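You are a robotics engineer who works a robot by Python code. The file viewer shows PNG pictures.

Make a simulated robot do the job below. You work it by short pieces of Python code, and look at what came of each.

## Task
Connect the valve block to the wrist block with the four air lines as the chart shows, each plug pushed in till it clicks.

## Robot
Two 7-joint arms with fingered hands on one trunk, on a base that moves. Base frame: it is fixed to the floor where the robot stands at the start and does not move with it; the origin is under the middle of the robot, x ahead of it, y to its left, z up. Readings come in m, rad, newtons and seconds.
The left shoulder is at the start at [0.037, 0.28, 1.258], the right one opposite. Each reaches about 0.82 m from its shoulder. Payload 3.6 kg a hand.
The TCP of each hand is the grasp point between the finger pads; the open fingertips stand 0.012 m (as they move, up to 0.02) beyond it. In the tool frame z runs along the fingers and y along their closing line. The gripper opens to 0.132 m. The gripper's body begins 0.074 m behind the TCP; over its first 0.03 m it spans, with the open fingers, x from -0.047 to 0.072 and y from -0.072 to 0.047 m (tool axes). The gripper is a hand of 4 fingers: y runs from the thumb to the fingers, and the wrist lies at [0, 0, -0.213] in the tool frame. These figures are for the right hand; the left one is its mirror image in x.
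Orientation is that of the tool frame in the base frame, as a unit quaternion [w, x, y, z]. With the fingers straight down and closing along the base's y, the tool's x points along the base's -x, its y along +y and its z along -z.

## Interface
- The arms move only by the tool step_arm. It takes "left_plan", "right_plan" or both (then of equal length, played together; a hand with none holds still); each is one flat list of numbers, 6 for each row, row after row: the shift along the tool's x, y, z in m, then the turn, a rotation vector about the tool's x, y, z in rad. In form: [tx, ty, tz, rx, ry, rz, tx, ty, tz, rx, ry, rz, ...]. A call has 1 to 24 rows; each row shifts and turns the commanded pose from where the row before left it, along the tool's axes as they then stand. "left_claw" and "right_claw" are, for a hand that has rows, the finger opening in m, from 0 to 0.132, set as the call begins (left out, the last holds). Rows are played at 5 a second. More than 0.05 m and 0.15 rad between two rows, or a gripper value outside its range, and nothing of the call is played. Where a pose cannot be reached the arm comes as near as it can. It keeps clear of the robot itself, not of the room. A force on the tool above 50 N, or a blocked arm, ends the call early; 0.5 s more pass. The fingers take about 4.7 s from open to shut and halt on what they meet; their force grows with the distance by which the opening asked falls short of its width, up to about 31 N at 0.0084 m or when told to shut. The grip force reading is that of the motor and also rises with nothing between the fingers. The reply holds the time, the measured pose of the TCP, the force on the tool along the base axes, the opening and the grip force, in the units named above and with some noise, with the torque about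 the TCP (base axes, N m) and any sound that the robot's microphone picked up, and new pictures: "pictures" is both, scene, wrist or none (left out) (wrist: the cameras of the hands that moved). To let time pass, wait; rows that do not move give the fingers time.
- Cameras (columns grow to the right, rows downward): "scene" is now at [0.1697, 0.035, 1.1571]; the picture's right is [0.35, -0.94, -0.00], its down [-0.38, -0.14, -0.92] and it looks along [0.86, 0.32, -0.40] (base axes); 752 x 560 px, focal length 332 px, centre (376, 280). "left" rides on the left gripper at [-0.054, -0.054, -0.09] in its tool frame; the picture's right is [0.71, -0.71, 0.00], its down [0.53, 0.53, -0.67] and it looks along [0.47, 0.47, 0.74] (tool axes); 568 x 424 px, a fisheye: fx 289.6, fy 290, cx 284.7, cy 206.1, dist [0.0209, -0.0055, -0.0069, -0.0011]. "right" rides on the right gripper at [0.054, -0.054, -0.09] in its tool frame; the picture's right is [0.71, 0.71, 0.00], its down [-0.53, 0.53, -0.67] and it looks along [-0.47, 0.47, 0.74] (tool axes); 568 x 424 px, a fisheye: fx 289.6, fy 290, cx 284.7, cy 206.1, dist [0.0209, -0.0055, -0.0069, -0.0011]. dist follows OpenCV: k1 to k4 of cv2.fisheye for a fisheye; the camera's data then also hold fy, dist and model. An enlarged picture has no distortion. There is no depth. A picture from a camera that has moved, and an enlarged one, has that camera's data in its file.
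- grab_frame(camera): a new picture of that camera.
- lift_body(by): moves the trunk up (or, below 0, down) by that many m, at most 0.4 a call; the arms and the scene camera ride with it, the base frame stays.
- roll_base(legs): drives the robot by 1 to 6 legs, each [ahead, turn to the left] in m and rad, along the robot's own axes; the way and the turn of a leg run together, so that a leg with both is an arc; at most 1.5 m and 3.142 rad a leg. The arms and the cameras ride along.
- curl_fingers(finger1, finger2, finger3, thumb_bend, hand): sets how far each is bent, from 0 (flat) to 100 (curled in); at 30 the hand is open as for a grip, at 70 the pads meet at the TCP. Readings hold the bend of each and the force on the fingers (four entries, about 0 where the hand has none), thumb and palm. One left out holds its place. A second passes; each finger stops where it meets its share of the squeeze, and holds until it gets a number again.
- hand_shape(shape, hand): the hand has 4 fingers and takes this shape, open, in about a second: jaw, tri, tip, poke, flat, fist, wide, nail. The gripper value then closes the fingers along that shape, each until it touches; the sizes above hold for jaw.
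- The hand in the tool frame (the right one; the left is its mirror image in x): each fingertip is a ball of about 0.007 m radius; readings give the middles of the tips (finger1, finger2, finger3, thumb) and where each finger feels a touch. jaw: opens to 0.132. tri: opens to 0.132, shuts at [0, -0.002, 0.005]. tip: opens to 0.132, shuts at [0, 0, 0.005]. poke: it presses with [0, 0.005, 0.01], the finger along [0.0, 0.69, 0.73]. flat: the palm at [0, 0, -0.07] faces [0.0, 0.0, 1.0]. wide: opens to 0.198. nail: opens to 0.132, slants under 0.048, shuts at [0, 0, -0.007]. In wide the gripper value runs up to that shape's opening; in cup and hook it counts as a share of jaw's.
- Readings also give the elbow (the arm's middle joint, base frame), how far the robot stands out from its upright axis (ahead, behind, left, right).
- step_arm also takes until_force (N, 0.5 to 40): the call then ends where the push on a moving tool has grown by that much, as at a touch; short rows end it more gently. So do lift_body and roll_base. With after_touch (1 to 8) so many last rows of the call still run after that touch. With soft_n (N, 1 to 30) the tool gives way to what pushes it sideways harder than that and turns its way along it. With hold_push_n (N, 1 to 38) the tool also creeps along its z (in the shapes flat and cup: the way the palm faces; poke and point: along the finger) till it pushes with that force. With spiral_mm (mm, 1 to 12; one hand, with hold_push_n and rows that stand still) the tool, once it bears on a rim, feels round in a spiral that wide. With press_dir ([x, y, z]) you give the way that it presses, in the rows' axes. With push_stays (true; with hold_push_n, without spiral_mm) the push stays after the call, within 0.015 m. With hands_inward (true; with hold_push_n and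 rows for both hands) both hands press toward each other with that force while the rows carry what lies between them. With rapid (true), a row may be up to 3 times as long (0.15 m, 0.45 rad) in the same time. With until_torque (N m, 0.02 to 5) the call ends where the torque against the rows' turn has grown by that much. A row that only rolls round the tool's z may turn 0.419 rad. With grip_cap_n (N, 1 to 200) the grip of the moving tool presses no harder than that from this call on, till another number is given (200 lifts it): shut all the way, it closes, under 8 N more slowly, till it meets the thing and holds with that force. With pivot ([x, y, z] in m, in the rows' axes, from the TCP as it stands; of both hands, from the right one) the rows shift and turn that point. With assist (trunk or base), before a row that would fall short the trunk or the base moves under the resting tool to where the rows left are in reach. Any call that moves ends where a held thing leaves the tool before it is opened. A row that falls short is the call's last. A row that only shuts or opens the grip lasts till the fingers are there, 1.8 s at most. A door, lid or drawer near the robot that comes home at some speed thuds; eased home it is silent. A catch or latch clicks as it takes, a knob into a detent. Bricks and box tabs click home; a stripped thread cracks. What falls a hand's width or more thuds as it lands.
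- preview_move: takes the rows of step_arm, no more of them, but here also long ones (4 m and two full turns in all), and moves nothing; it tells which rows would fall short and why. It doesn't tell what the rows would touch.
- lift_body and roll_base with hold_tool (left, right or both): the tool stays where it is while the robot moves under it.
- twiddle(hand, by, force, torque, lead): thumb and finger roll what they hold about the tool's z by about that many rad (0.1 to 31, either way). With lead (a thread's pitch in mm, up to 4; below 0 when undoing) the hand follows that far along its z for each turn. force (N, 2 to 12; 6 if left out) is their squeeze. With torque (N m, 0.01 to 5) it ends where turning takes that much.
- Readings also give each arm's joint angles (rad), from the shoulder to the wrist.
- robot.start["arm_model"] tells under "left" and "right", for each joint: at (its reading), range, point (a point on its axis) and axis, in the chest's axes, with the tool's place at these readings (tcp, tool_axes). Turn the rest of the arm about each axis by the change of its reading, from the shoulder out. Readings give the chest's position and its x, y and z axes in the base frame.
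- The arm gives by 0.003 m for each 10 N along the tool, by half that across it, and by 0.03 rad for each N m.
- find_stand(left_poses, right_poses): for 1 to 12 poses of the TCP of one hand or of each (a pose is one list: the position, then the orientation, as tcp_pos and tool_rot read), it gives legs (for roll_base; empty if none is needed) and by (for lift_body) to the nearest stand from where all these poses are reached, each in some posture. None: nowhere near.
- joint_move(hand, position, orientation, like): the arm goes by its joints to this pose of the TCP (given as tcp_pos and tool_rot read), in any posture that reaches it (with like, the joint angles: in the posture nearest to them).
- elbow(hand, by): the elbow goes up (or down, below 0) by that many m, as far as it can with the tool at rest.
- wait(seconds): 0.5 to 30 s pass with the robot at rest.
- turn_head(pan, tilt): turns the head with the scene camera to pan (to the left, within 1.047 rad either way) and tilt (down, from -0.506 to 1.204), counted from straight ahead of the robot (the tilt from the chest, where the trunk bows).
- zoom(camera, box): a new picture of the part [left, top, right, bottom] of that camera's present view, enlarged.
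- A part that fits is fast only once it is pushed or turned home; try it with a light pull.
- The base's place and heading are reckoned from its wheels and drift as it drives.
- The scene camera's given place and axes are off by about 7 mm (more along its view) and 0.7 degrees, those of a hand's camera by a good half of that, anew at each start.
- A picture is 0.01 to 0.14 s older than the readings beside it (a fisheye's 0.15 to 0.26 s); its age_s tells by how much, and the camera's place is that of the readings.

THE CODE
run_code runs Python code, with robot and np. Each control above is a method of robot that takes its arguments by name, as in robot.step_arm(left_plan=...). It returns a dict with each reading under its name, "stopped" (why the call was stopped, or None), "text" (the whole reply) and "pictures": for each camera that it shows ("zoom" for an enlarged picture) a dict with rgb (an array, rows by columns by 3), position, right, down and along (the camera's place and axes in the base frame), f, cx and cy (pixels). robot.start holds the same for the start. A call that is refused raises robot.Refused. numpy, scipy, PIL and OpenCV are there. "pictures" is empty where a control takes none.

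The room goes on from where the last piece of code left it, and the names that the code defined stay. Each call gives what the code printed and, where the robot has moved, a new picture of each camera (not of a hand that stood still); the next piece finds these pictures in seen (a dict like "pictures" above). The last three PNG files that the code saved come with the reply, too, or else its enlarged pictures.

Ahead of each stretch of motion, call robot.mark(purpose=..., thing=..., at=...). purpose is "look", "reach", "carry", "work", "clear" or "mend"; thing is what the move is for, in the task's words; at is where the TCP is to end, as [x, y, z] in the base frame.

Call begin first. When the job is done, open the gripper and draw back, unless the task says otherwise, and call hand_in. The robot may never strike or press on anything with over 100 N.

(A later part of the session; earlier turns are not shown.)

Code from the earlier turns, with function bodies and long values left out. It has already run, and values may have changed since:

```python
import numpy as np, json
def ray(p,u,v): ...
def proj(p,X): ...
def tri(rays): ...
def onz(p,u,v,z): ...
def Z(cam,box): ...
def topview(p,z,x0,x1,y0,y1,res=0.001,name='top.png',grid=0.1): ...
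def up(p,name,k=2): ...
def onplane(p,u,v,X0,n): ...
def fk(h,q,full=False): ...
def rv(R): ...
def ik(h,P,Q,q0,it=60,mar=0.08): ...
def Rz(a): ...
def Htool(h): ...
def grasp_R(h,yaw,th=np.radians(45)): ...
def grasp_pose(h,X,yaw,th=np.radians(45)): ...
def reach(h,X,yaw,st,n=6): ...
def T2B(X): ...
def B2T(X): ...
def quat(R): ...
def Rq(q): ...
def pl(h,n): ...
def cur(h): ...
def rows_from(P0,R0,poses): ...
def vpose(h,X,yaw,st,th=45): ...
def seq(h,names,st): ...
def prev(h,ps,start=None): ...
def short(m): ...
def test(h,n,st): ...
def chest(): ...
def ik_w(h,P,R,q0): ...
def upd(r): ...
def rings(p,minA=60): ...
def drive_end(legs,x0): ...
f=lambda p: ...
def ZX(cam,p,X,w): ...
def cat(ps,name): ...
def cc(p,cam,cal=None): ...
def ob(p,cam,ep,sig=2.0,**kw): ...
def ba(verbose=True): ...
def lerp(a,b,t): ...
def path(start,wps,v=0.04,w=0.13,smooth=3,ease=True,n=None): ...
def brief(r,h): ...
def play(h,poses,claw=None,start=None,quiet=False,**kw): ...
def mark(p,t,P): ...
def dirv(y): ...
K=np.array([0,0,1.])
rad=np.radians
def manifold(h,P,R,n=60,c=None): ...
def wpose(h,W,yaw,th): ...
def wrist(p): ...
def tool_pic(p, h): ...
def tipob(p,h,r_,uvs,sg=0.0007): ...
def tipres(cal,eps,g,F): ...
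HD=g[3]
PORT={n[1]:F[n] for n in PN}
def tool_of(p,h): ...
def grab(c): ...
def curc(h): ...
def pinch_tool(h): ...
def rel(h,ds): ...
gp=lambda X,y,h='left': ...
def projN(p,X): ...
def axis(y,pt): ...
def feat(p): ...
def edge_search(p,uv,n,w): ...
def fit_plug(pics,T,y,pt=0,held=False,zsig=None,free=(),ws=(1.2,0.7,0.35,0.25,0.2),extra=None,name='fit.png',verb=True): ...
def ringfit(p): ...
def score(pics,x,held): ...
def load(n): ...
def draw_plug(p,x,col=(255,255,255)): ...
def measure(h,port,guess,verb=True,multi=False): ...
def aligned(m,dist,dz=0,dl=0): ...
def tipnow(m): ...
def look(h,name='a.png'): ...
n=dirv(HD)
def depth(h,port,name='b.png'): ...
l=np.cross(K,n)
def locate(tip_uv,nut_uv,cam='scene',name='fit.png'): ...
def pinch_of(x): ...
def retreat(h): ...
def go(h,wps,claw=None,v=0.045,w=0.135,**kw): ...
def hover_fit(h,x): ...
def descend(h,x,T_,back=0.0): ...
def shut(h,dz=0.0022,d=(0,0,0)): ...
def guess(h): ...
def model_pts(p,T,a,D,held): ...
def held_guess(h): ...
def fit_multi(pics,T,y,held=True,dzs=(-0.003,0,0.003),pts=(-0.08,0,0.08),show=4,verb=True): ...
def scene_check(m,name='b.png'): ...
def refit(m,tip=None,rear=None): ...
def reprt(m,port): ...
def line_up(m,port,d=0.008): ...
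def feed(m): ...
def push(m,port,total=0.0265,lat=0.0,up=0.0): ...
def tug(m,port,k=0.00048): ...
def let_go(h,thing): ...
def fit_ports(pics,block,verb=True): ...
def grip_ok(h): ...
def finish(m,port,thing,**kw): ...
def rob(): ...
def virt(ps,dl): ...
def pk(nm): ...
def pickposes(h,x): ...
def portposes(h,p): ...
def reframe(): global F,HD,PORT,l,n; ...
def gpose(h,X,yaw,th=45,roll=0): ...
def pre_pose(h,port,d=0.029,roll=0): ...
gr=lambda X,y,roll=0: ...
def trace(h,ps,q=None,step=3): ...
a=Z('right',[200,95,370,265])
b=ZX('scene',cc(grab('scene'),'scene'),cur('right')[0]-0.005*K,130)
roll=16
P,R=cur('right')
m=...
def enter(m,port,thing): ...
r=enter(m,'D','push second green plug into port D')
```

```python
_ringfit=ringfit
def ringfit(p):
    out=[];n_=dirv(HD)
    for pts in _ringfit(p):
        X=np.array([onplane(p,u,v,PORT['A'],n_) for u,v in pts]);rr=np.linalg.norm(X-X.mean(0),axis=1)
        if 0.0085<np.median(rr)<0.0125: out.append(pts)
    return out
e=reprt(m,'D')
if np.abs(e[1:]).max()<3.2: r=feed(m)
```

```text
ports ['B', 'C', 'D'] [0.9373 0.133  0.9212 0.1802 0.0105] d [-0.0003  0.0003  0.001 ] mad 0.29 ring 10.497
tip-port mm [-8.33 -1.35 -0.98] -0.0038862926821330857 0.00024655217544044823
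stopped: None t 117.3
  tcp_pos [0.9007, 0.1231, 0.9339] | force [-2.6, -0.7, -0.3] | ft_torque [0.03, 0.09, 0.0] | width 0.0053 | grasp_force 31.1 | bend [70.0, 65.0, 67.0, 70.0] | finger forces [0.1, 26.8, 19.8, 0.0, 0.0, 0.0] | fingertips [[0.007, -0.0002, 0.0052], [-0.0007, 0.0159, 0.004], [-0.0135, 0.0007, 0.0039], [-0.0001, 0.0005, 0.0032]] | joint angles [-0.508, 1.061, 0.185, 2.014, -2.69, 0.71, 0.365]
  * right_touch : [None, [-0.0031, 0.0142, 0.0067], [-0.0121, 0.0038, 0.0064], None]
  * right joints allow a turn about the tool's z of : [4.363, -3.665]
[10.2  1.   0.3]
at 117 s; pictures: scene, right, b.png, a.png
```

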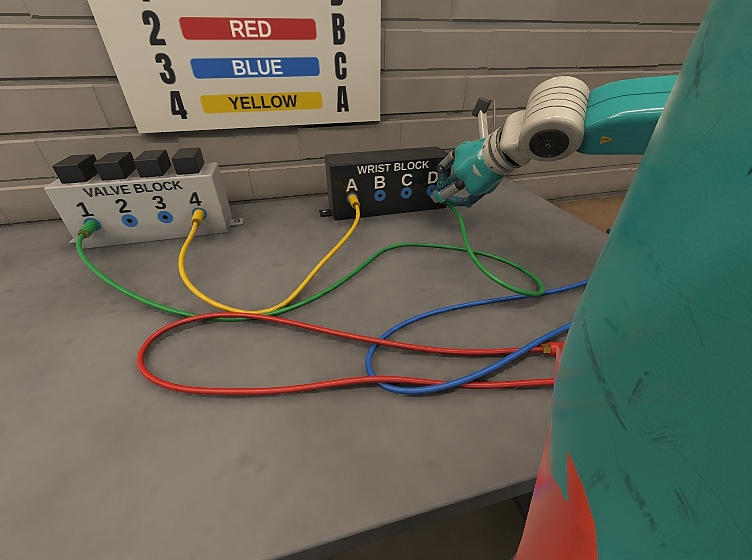

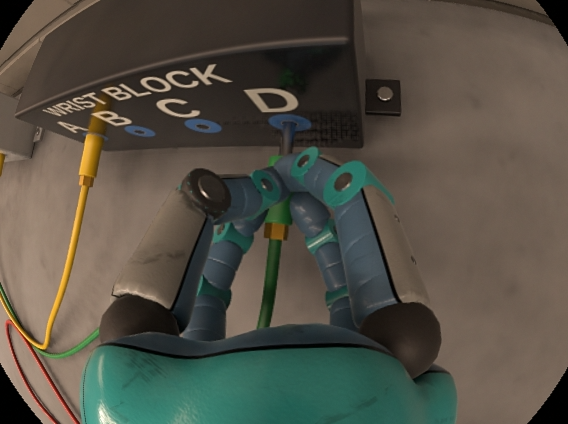

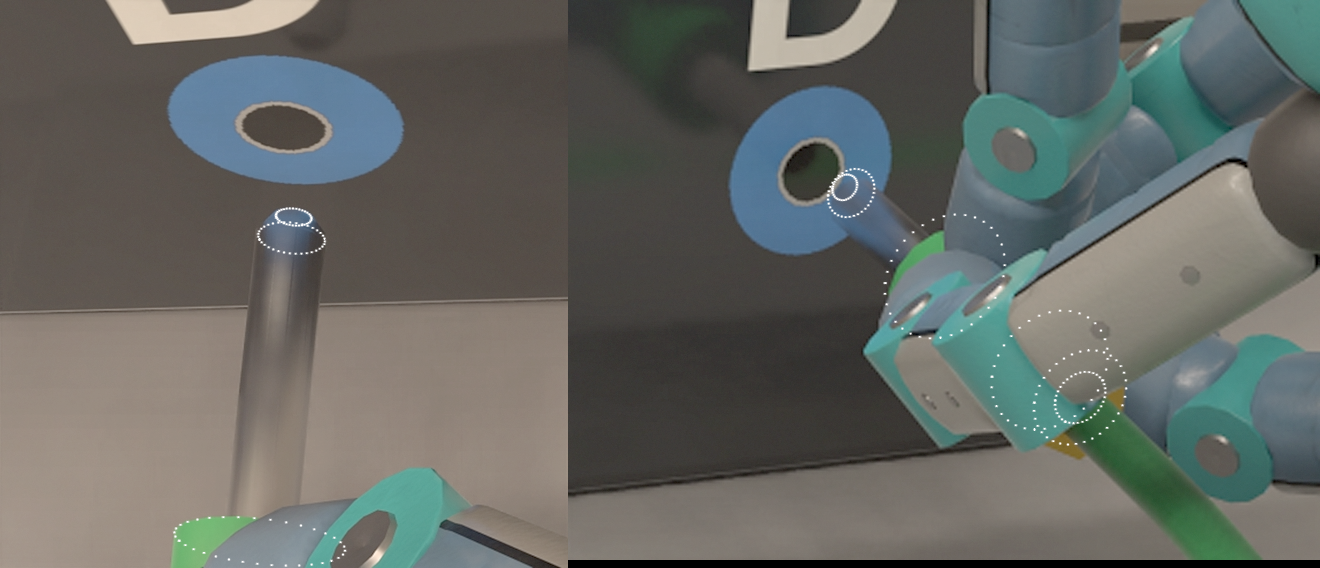

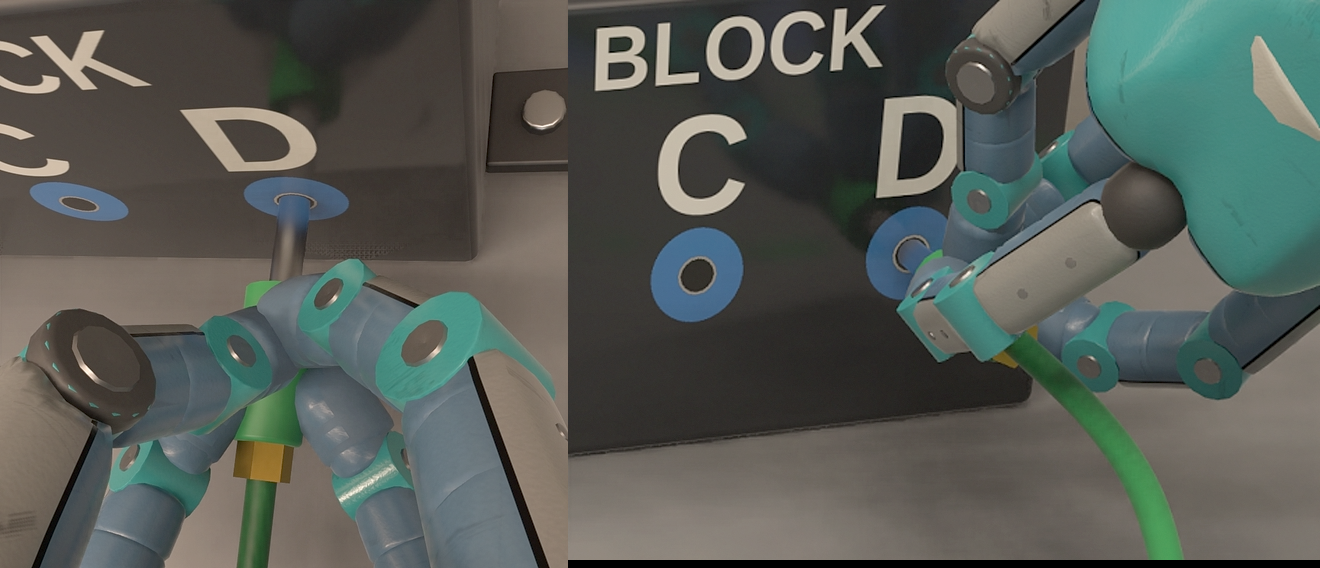

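```python
print(finish(m,'D','green plug in port D'));look('right');
```

```text
stopped: None t 120.1
  tcp_pos [0.9192, 0.1276, 0.9341] | force [-17.3, -2.7, 1.3] | ft_torque [0.01, 0.15, 0.03] | width 0.0053 | grasp_force 30.8 | bend [70.0, 65.0, 67.0, 70.0] | finger forces [0.0, 31.8, 22.9, 0.0, 0.1, 0.0] | fingertips [[0.007, -0.0002, 0.0052], [0.0004, 0.0157, 0.0051], [-0.0135, 0.0007, 0.0039], [0.0, 0.0008, 0.0024]] | joint angles [-0.445, 1.098, 0.154, 1.934, -2.628, 0.682, 0.335]
  * right_touch : [None, [-0.0027, 0.0152, 0.0089], [-0.0105, 0.0041, 0.009], None]
  * right joints allow a turn about the tool's z of : [4.363, -3.84]
  * heard : snap
[29.4  1.6  0.4]
stopped: None t 121.4
  tcp_pos [0.9187, 0.1274, 0.9342] | force [6.5, 3.0, -0.3] | ft_torque [0.03, -0.11, 0.04] | width 0.0053 | grasp_force 30.7 | bend [70.0, 65.0, 67.0, 70.0] | finger forces [0.0, 33.7, 27.1, 0.0, 0.0, 0.0] | fingertips [[0.0065, -0.0001, 0.0049], [0.0004, 0.0157, 0.0051], [-0.0135, 0.0007, 0.0039], [0.0, 0.0008, 0.0024]] | joint angles [-0.457, 1.075, 0.168, 1.953, -2.663, 0.691, 0.34]
  * right_mean force : [6.74, 2.3, -1.16]
  * right_touch : [None, [-0.0029, 0.0155, 0.0067], [-0.0114, 0.0037, 0.0094], None]
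  * right joints allow a turn about the tool's z of : [4.363, -3.84]
pull 7.044996752343783 moved -0.000527943656071139
stopped: None t 122.7
  tcp_pos [0.9157, 0.1263, 0.9335] | force [0.5, -0.4, -0.1] | ft_torque [-0.01, 0.01, 0.0] | width 0.0 | grasp_force 0.1 | bend [68.0, 59.0, 59.0, 69.0] | finger forces [0.0, 0.0, 0.1, 0.1, 0.1, 0.0] | fingertips [[0.01, 0.0005, 0.0061], [0.0007, 0.0244, 0.0047], [-0.0254, 0.0003, 0.0044], [-0.0005, -0.0083, 0.0047]] | joint angles [-0.466, 1.075, 0.169, 1.963, -2.662, 0.698, 0.342]
  * right_mean force : [1.96, 0.51, -0.5]
True
at 123 s; pictures: scene, right, b.png, a.png
```

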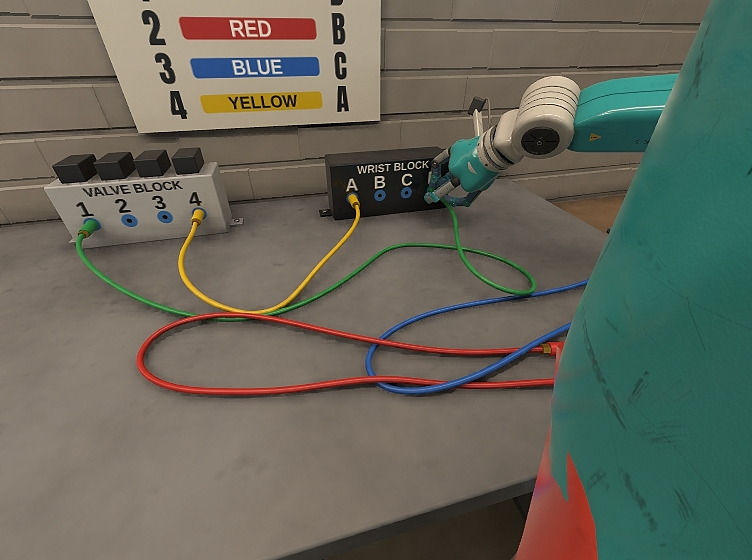

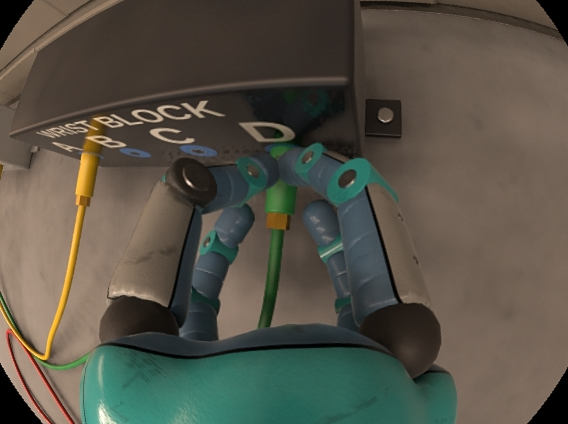

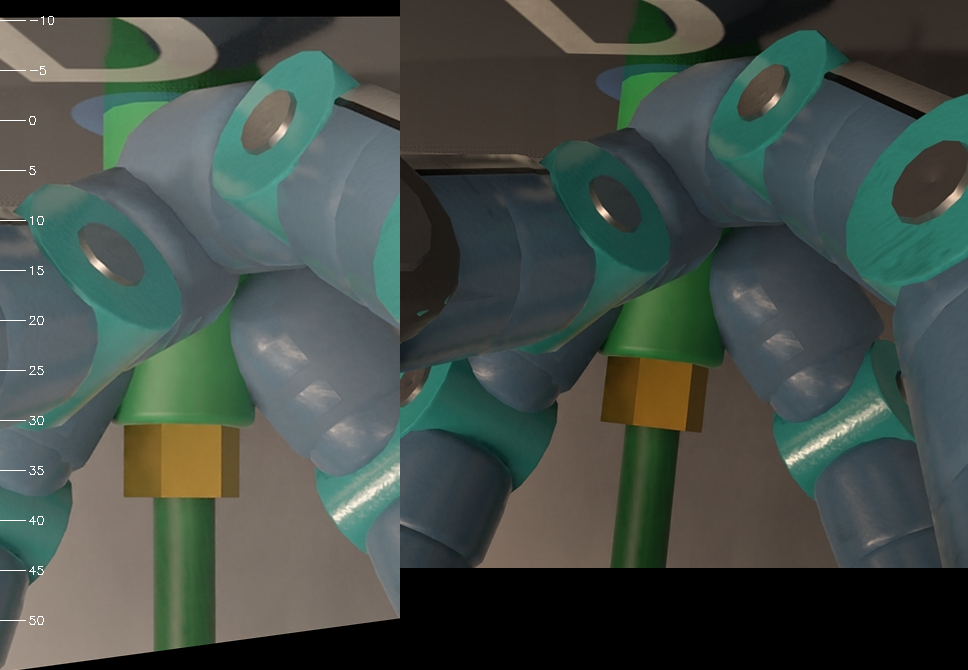

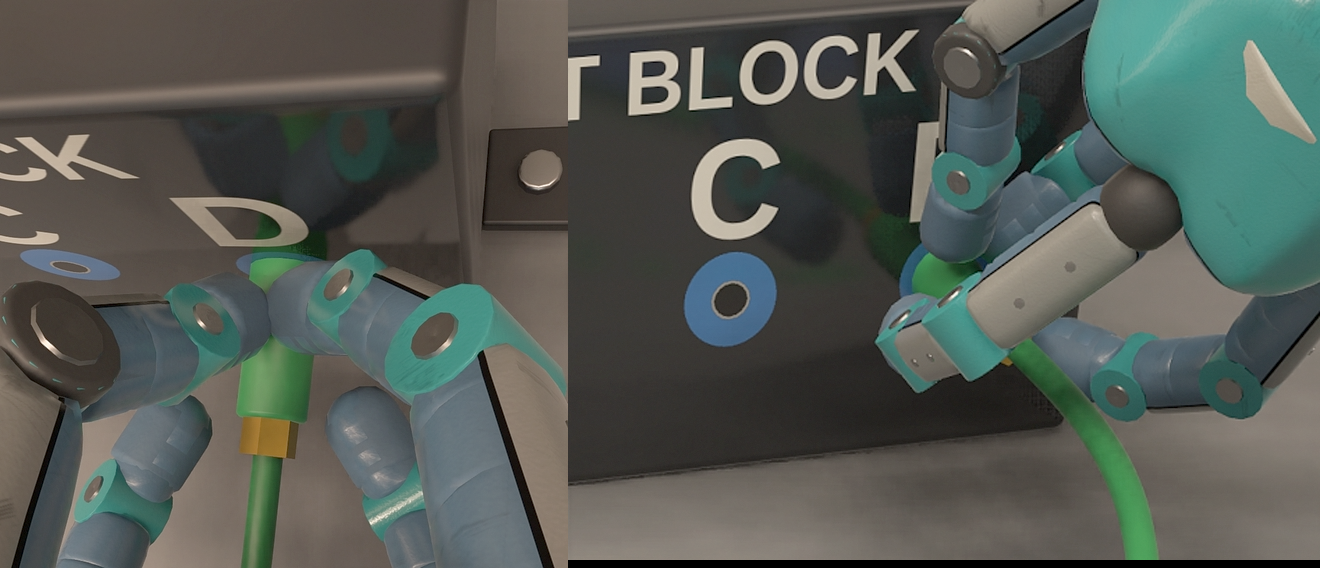

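```python
def retreat(h):
    P,R=cur(h);n=dirv(HD);u=-R[:,2]+(R[:,2]@n)*n;u/=np.linalg.norm(u);return [(P-0.012*n+0.022*u,R),(P-0.035*n+0.045*u,R)]
xb=pk('Bf');X=pinch_of(xb);y=xb[3];print(xb)
w1=retreat('right')+[gpose('right',(0.84,0.02,0.955),rad(-15),32),gpose('right',(0.76,-0.05,0.935),rad(-50),37),grasp_pose('right',X+0.03*K,y)]
w2=[grasp_pose('right',X,y),grasp_pose('right',X+0.03*K,y),gpose('right',(0.76,0.02,0.95),rad(-40),32),gpose('right',(0.76,0.3,0.96),rad(15),38)]+[pre_pose('right','3',d,0) for d in(0.029,0.0,-0.04)]
ps=path(cur('right'),w1,v=0.04,w=0.12);mm=prev('right',ps+w2);print(len(ps),mm)
if not mm:
    mark('reach','blue air line plug',w2[0][0])
    r=play('right',ps,claw=0.040);print(cur('right')[0]-w1[-1][0]);xb,T_=hover_fit('right',xb)
```

```text
[ 0.7185 -0.1202  0.888  -1.1992  0.    ]
16 None
stopped: None t 126.5
  tcp_pos [0.6992, -0.0772, 0.9335] | force [0.9, 0.9, 0.6] | ft_torque [-0.01, -0.03, -0.01] | width 0.0404 | grasp_force 0.0 | bend [58.0, 58.0, 58.0, 57.0] | finger forces [0.0, 0.0, 0.1, 0.0, 0.0, 0.0] | fingertips [[0.0268, 0.0008, 0.0048], [0.0001, 0.0275, 0.0056], [-0.0273, 0.0006, 0.0054], [-0.0006, -0.0277, 0.0047]] | joint angles [-0.681, 1.29, 0.0, 2.403, -2.536, 1.981, 1.88]
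  * right joints allow a turn about the tool's z of : [1.047, -5.236]
[-0.0027  0.0005  0.0021]
   {'stem': (12, -0.6), 'tip': (7, -0.0), 'front': (13, 0.0), 'rear': (9, -0.0), 'nut': (5, 0.2), 'collar': (6, 0.2), 'body': (14, 0.0)}
plug [ 0.7178 -0.1195  0.8875 -1.2193 -0.001 ] moved by [-0.0007  0.0007 -0.0005 -0.0201]
at 126 s; pictures: scene, right, fit.png
```

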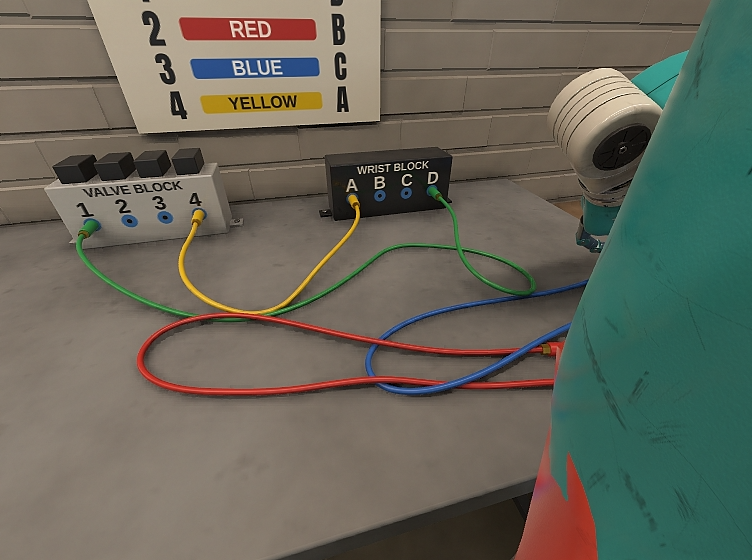

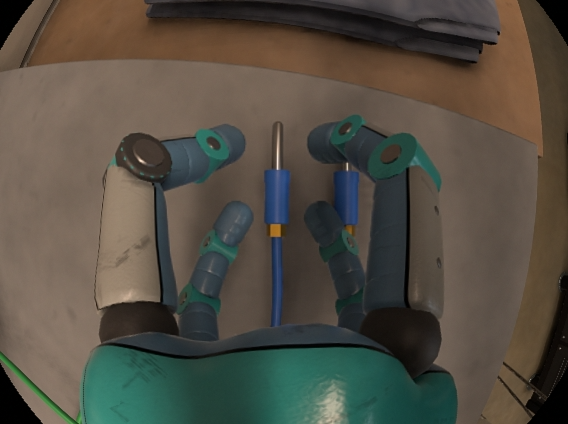

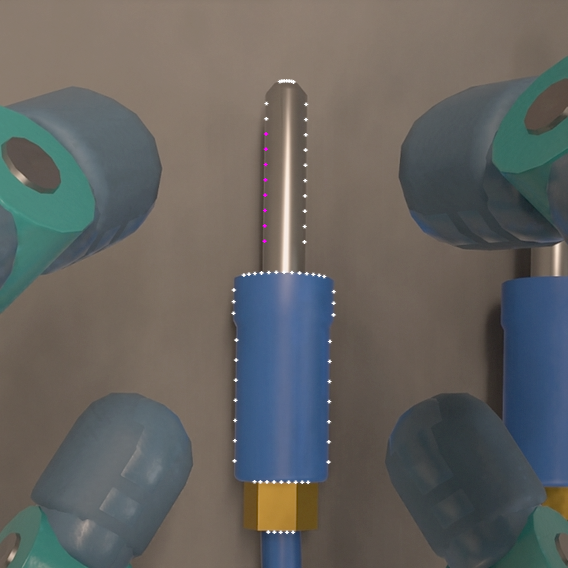

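```python
r=descend('right',xb,T_,back=0.002)
```

```text
stopped: stopped in row 7 (right hand): the force on the tool changed by as much as was asked; the commanded pose now lies on the row's line, as far along as the tool got t 128.7
  tcp_pos [0.701, -0.0766, 0.9029] | force [0.0, -0.5, 1.6] | ft_torque [0.0, 0.05, -0.02] | width 0.0327 | grasp_force 0.2 | bend [61.0, 61.0, 61.0, 60.0] | finger forces [0.0, 1.2, 0.4, 0.0, 0.0, 0.0] | fingertips [[0.0216, -0.0005, 0.0051], [0.0003, 0.0217, 0.0054], [-0.0221, -0.0004, 0.005], [0.001, -0.0213, 0.0048]] | joint angles [-0.55, 1.363, -0.236, 2.32, -2.519, 1.89, 2.002]
  * right_touch : [None, [-0.0042, 0.0269, 0.0086], [-0.0267, 0.0042, 0.0094], None]
  * right joints allow a turn about the tool's z of : [1.222, -5.236]
  * stopped in row 7 (right hand) : the force on the tool changed by as much as was asked; the commanded pose now lies on the row's line, as far along as the tool got
tool-goal mm [-0.2 -0.1  1.6]
at 129 s; pictures: scene, right, a.png
```

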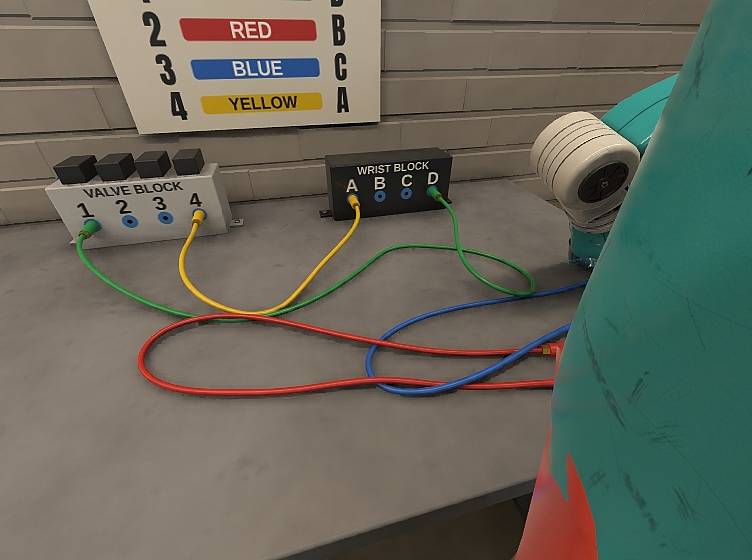

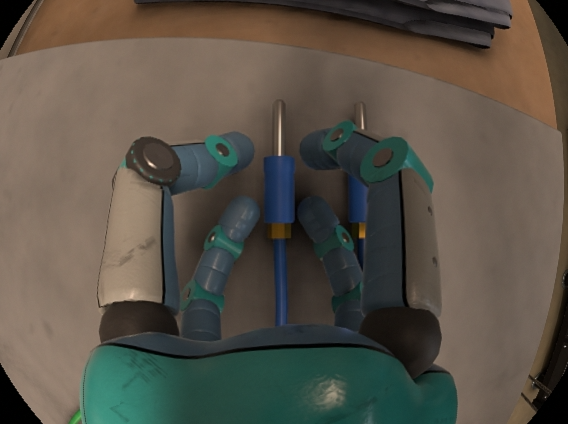

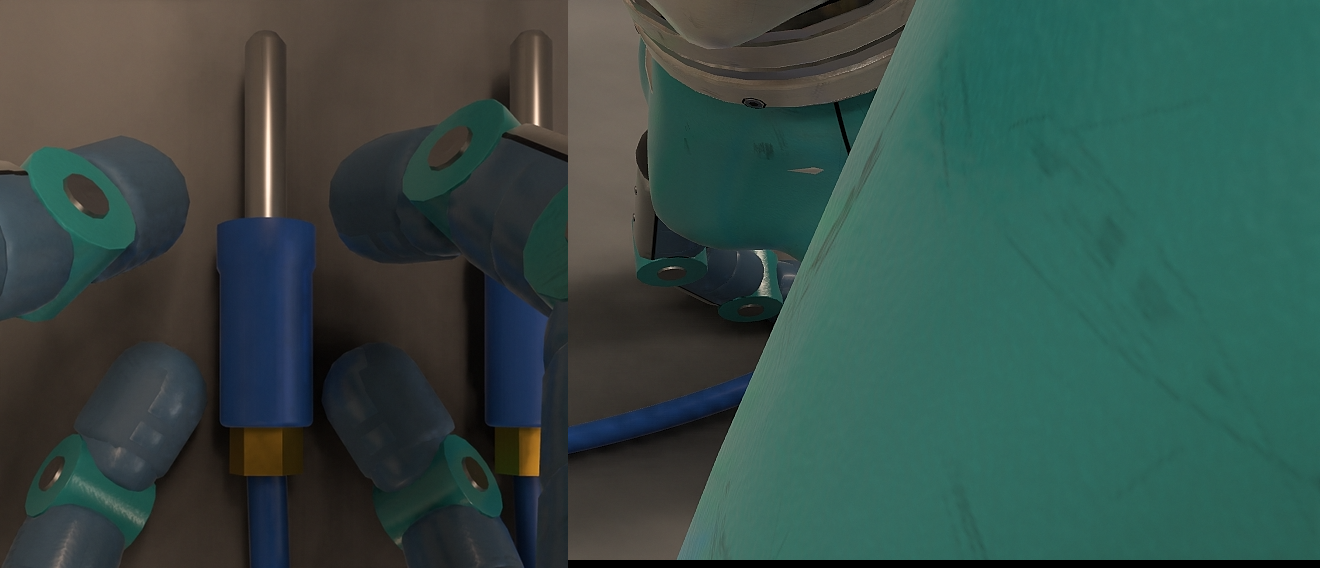

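```python
r=shut('right',0.0024)
a=Z('scene',[430,220,590,340]);up(a,'b.png',1)
topview(cc(grab('scene'),'scene'),0.886,0.4,1.0,-0.15,0.75);
```

```text
stopped: None t 131.2
  tcp_pos [0.7013, -0.0758, 0.8998] | force [-1.8, 0.0, 2.8] | ft_torque [-0.05, 0.01, -0.04] | width 0.0088 | grasp_force 20.3 | bend [71.0, 66.0, 66.0, 71.0] | finger forces [0.0, 17.3, 17.2, 0.1, 0.0, 0.1] | fingertips [[0.0064, 0.0, 0.0054], [0.0003, 0.0143, 0.0043], [-0.0137, 0.0, 0.0027], [0.0004, -0.0044, 0.0027]] | joint angles [-0.534, 1.384, -0.265, 2.318, -2.505, 1.876, 2.025]
  * right_mean force : [-0.21, 0.04, 1.35]
  * right_touch : [None, [-0.0037, 0.0127, 0.0042], [-0.0129, 0.0024, 0.0039], None]
  * right joints allow a turn about the tool's z of : [1.222, -5.236]
[ 0.7012 -0.0749  0.9023]
at 131 s; pictures: scene, right, a.png, b.png, top.png
```

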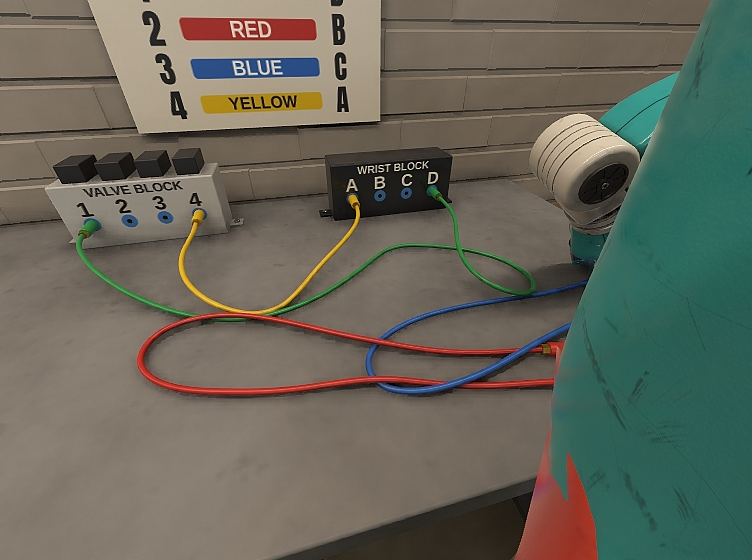

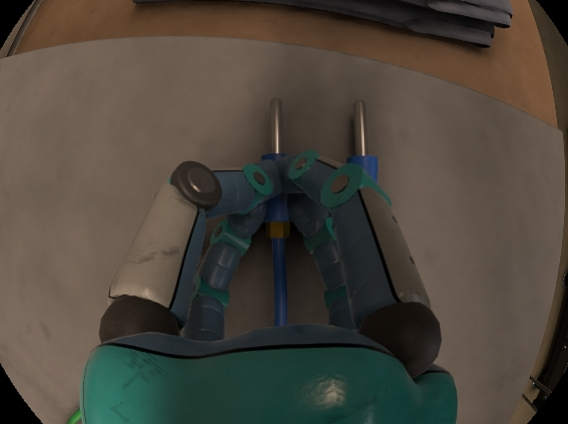

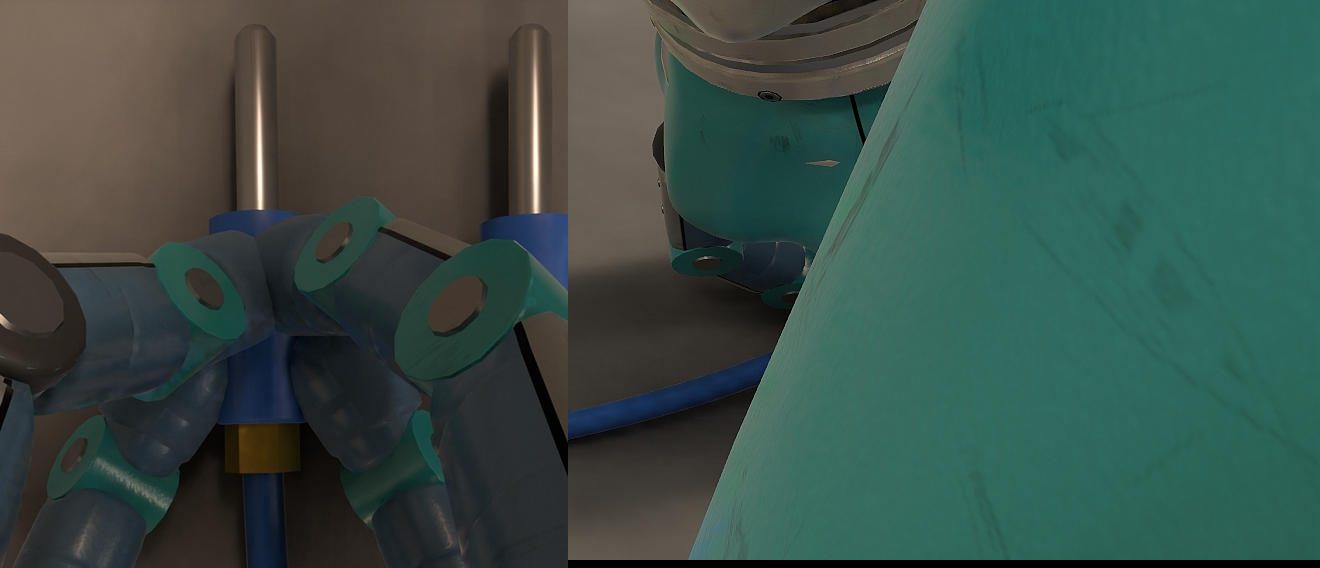

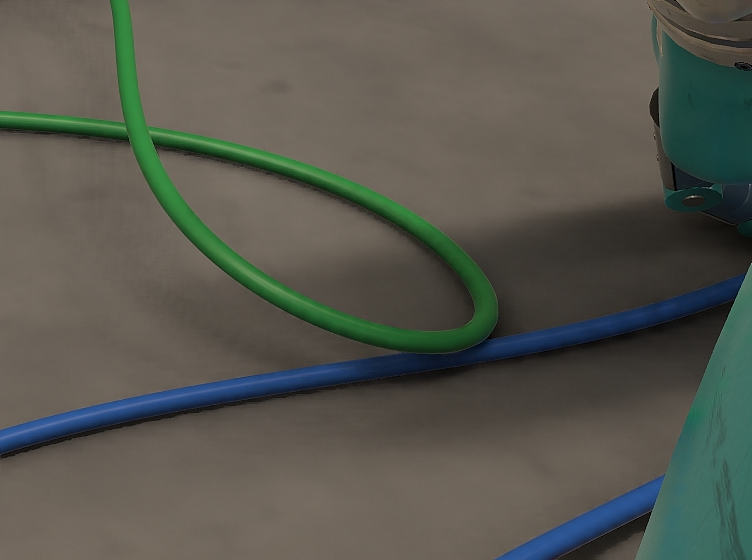

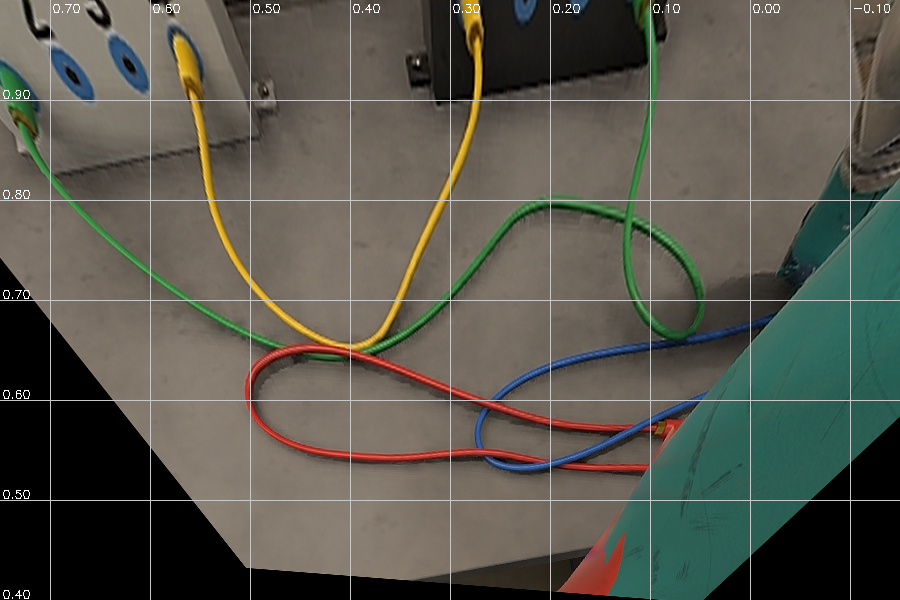

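```python
mark('carry','blue plug to valve block port 3',pre_pose('right','3',-0.03)[0]);P,R=cur('right')
w1=[(P+0.02*K,R),gpose('right',(0.686,-0.045,0.925),rad(-70),43),gpose('right',(0.70,0.0,0.94),rad(-64),38)]
w2=[gpose('right',(0.72,0.12,0.965),rad(-40),35),gpose('right',(0.74,0.32,0.97),rad(10),40)]+[pre_pose('right','3',d,0) for d in(0.029,0.0,-0.04)]
ps=path(cur('right'),w1,v=0.02,w=0.1);mm=prev('right',ps+w2);print(len(ps),mm)
if not mm: r=play('right',ps,claw=0.0);a=Z('scene',[430,200,610,340]);up(a,'b.png',1)
```

```text
7 None
stopped: None t 133.1
  tcp_pos [0.7037, -0.0097, 0.9525] | force [0.7, 0.2, -1.0] | ft_torque [-0.02, -0.02, 0.01] | width 0.0091 | grasp_force 21.1 | bend [71.0, 66.0, 66.0, 71.0] | finger forces [0.1, 21.6, 20.9, 0.0, 0.1, 0.0] | fingertips [[0.0064, 0.0, 0.0054], [0.0003, 0.0143, 0.0043], [-0.0137, 0.0, 0.0027], [0.0003, -0.0029, 0.0029]] | joint angles [-0.353, 1.593, -0.265, 2.477, -2.218, 1.815, 2.098]
  * right_touch : [None, [-0.0036, 0.0111, 0.006], [-0.0132, 0.0027, 0.005], None]
  * right joints allow a turn about the tool's z of : [1.047, -5.236]
at 133 s; pictures: scene, right, b.png
```

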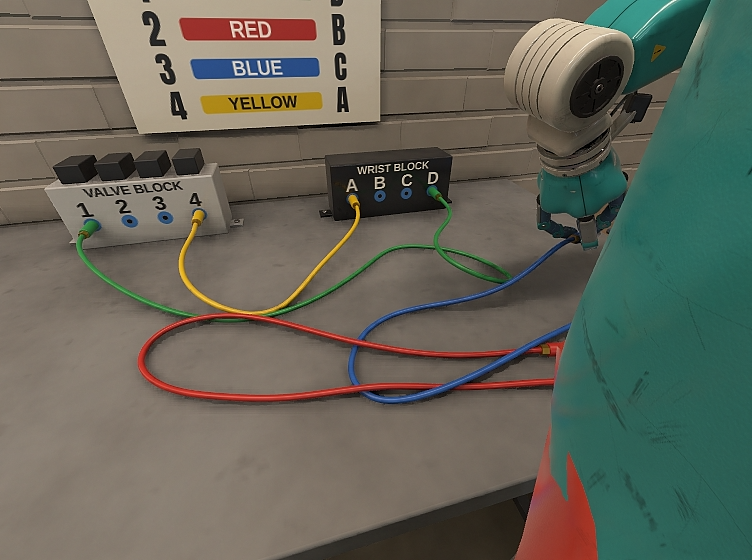

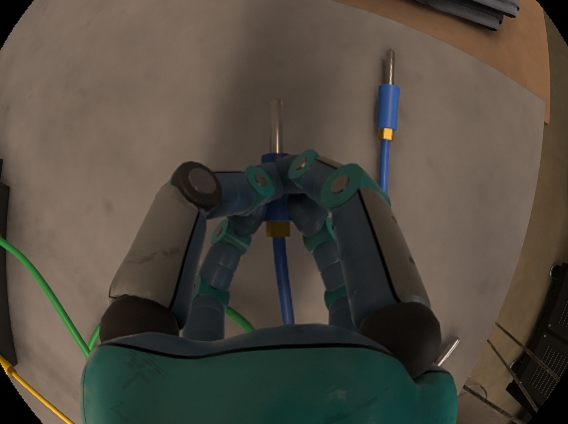

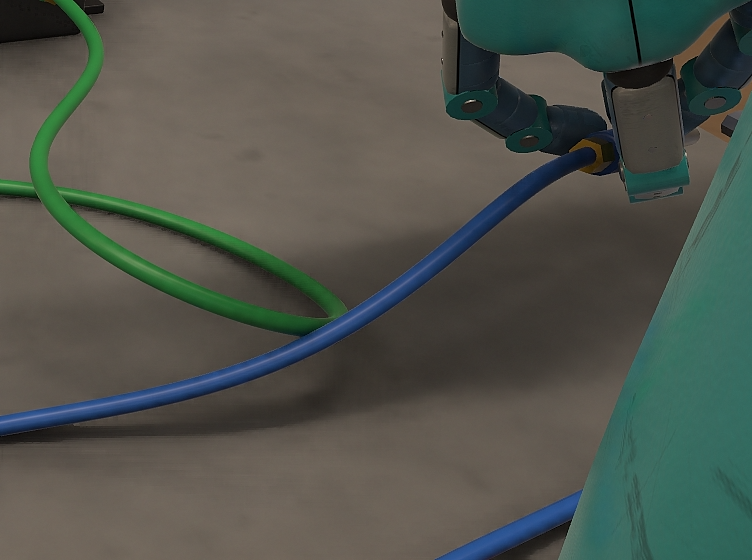

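```python
w1=[gpose('right',(0.765,0.07,0.975),rad(-42),35),gpose('right',(0.80,0.22,1.005),rad(-5),38),gpose('right',(0.79,0.40,0.99),rad(15),43),grasp_pose('right',PORT['3']-0.088*n+0.022*K-0.015*l,HD,rad(47)),pre_pose('right','3',0.029,0)]
ps=path(cur('right'),w1,v=0.035,w=0.11);mm=prev('right',ps[::-2][::-1]+[pre_pose('right','3',d,0) for d in(0.0,-0.04)]);print(len(ps),mm)
if not mm:
    r=go('right',w1,v=0.035,w=0.11)
    if r and not r['stopped']: m=measure('right','3',held_guess('right'),multi=True);scene_check(m)
```

```text
21 None
21 rows None
stopped: None t 138.0
  tcp_pos [0.7803, 0.5647, 0.9386] | force [0.2, -0.7, -0.6] | ft_torque [0.01, -0.02, 0.03] | width 0.009 | grasp_force 21.5 | bend [71.0, 66.0, 66.0, 71.0] | finger forces [0.1, 23.3, 21.8, 0.0, 0.0, 0.0] | fingertips [[0.0064, 0.0, 0.0054], [0.0003, 0.0143, 0.0043], [-0.0156, 0.0003, 0.0031], [-0.0005, -0.003, 0.0027]] | joint angles [1.236, 0.473, -1.443, 1.248, -2.604, 1.47, 1.11]
  * right_touch : [None, [-0.003, 0.0112, 0.006], [-0.0121, 0.0031, 0.0052], None]
  * right joints allow a turn about the tool's z of : [2.094, -4.538]
    cand 65.6 [0.8283 0.5743 0.9292 0.2052 0.0756]
    cand 65.0 [0.8283 0.5743 0.9293 0.2087 0.0747]
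    cand 64.9 [0.8282 0.5743 0.9293 0.2089 0.0734]
   {'stem': (19, -0.4), 'tip': (7, -0.2), 'front': (13, 0.0), 'rear': (9, 0.2), 'nut': (5, -0.3), 'body': (0, -0.6), 'collar': (4, -0.0)}
   {'stem': (12, -0.1), 'tip': (7, 0.0), 'front': (12, 0.3), 'rear': (0, -0.0), 'nut': (0, -0.0), 'body': (0, 0.7), 'collar': (3, -0.2)}
   {'stem': (0, 0.4), 'tip': (0, 0.0), 'front': (12, 0.0), 'rear': (9, 0.5), 'nut': (5, 0.2), 'body': (2, -0.1), 'collar': (3, -0.2)}
ports ['2', '3'] [0.8542 0.5749 0.921  0.1807 0.0105] d [-0.002  -0.      0.0007] mad 0.16 ring 10.465
tip-port mm [-25.6    4.     8.16] yaw 0.0161 pitch 0.0743  in tool [0.0255 0.001  0.0432] [0.7148 0.0151 0.6992]
at 138 s; pictures: scene, right, fit.png, b.png
```

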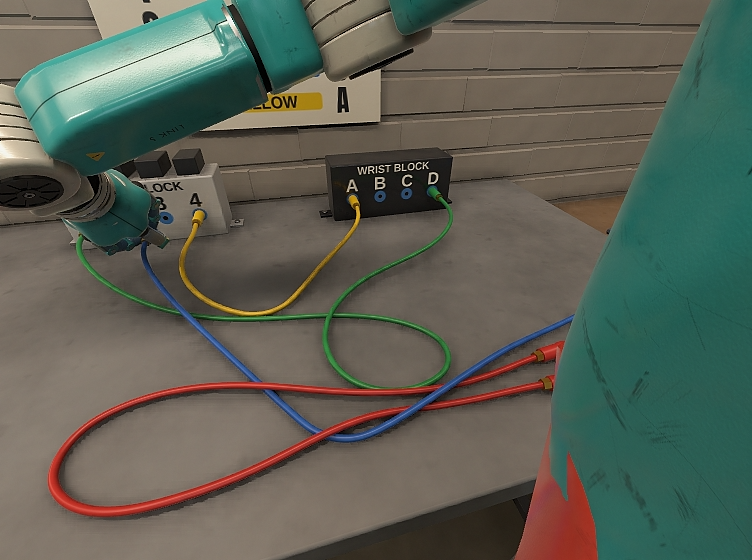

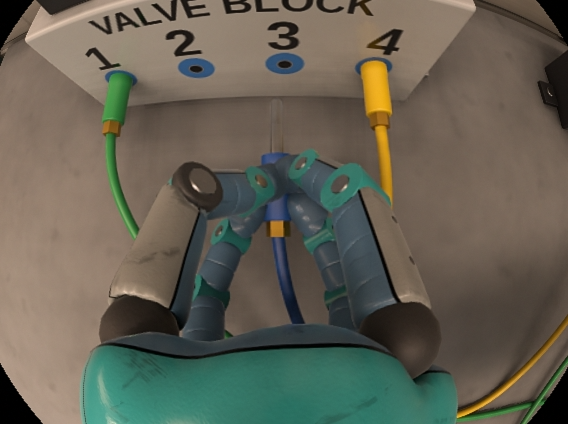

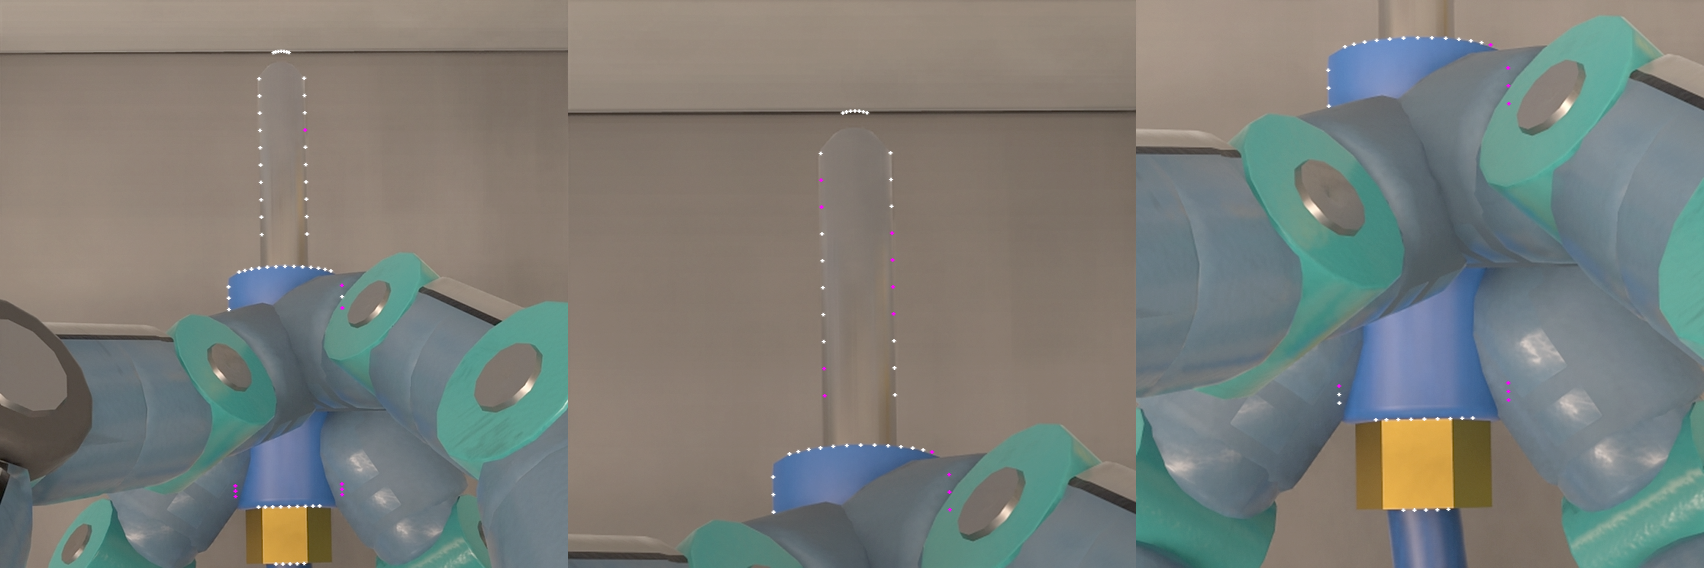

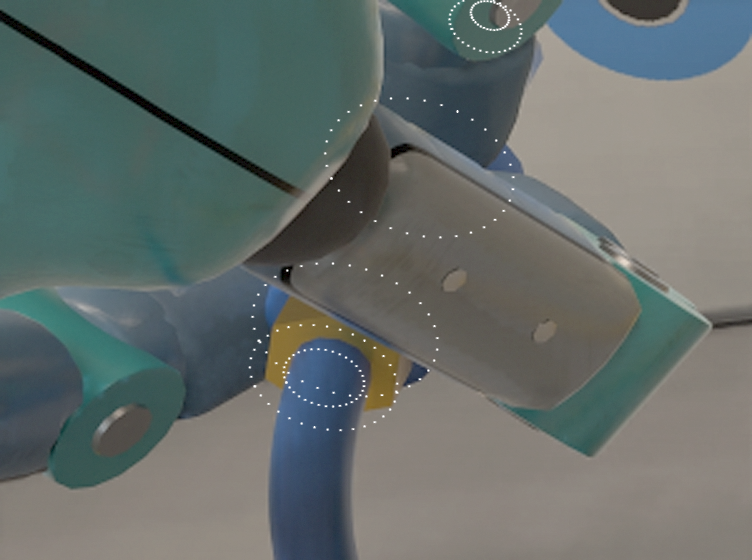

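```python
refit(m,tip=(287,128))
```

```text
{'stem': (15, -0.5), 'tip': (7, 0.1), 'front': (13, 0.0), 'rear': (9, 0.0), 'nut': (0, 0.5), 'body': (0, -0.1), 'collar': (4, -0.0)}
   {'stem': (7, -1.0), 'tip': (7, 0.1), 'front': (13, 0.0), 'rear': (0, 0.0), 'nut': (0, 0.0), 'body': (0, -1.4), 'collar': (4, -0.1)}
   {'stem': (0, 0.3), 'tip': (0, 0.1), 'front': (13, -0.2), 'rear': (9, -0.2), 'nut': (2, 1.3), 'body': (0, -0.1), 'collar': (4, -0.1)}
tip-port mm [-25.89   4.1    5.72] yaw 0.0171 pitch 0.0051  in tool [0.0235 0.0011 0.0447] [0.6647 0.016  0.7469]
at 138 s; pictures: fit.png, b.png
```

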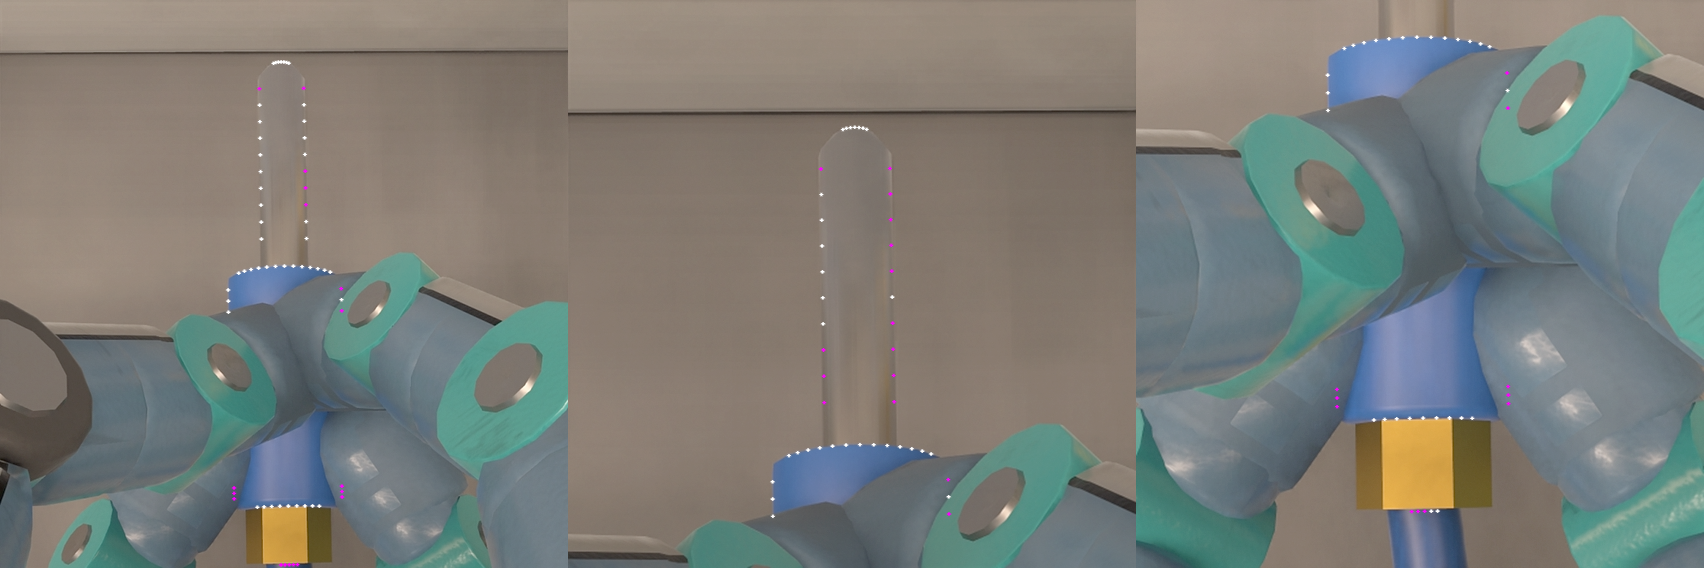

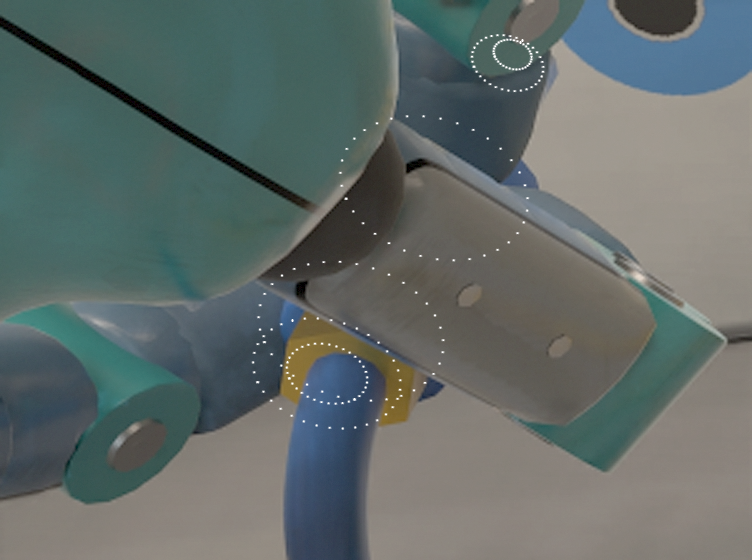

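```python
r=enter(m,'3','push blue plug into port 3')
```

```text
None
ports ['2', '3'] [0.8562 0.5757 0.9212 0.1812 0.0104] d [-0.      0.0008  0.0009] mad 0.27 ring 10.44
tip-port mm [-8.16 -0.86  0.39] 0.0008348486324485371 0.005844890647136463
stopped: None t 142.9
  tcp_pos [0.8163, 0.568, 0.9326] | force [-3.5, -1.5, 0.0] | ft_torque [-0.03, 0.07, 0.02] | width 0.009 | grasp_force 31.2 | bend [71.0, 66.0, 66.0, 72.0] | finger forces [0.1, 27.6, 25.4, 0.0, 0.0, 0.1] | fingertips [[0.0048, 0.0004, 0.0053], [0.0003, 0.0143, 0.0043], [-0.0155, 0.001, 0.0026], [-0.0005, -0.003, 0.0027]] | joint angles [1.269, 0.468, -1.494, 1.1, -2.531, 1.346, 1.065]
  * right_touch : [None, [-0.0029, 0.0125, 0.0059], [-0.0129, 0.0026, 0.0065], None]
  * right joints allow a turn about the tool's z of : [2.094, -4.363]
[10.8  0.3  0.9]
at 143 s; pictures: scene, right, b.png, a.png
```

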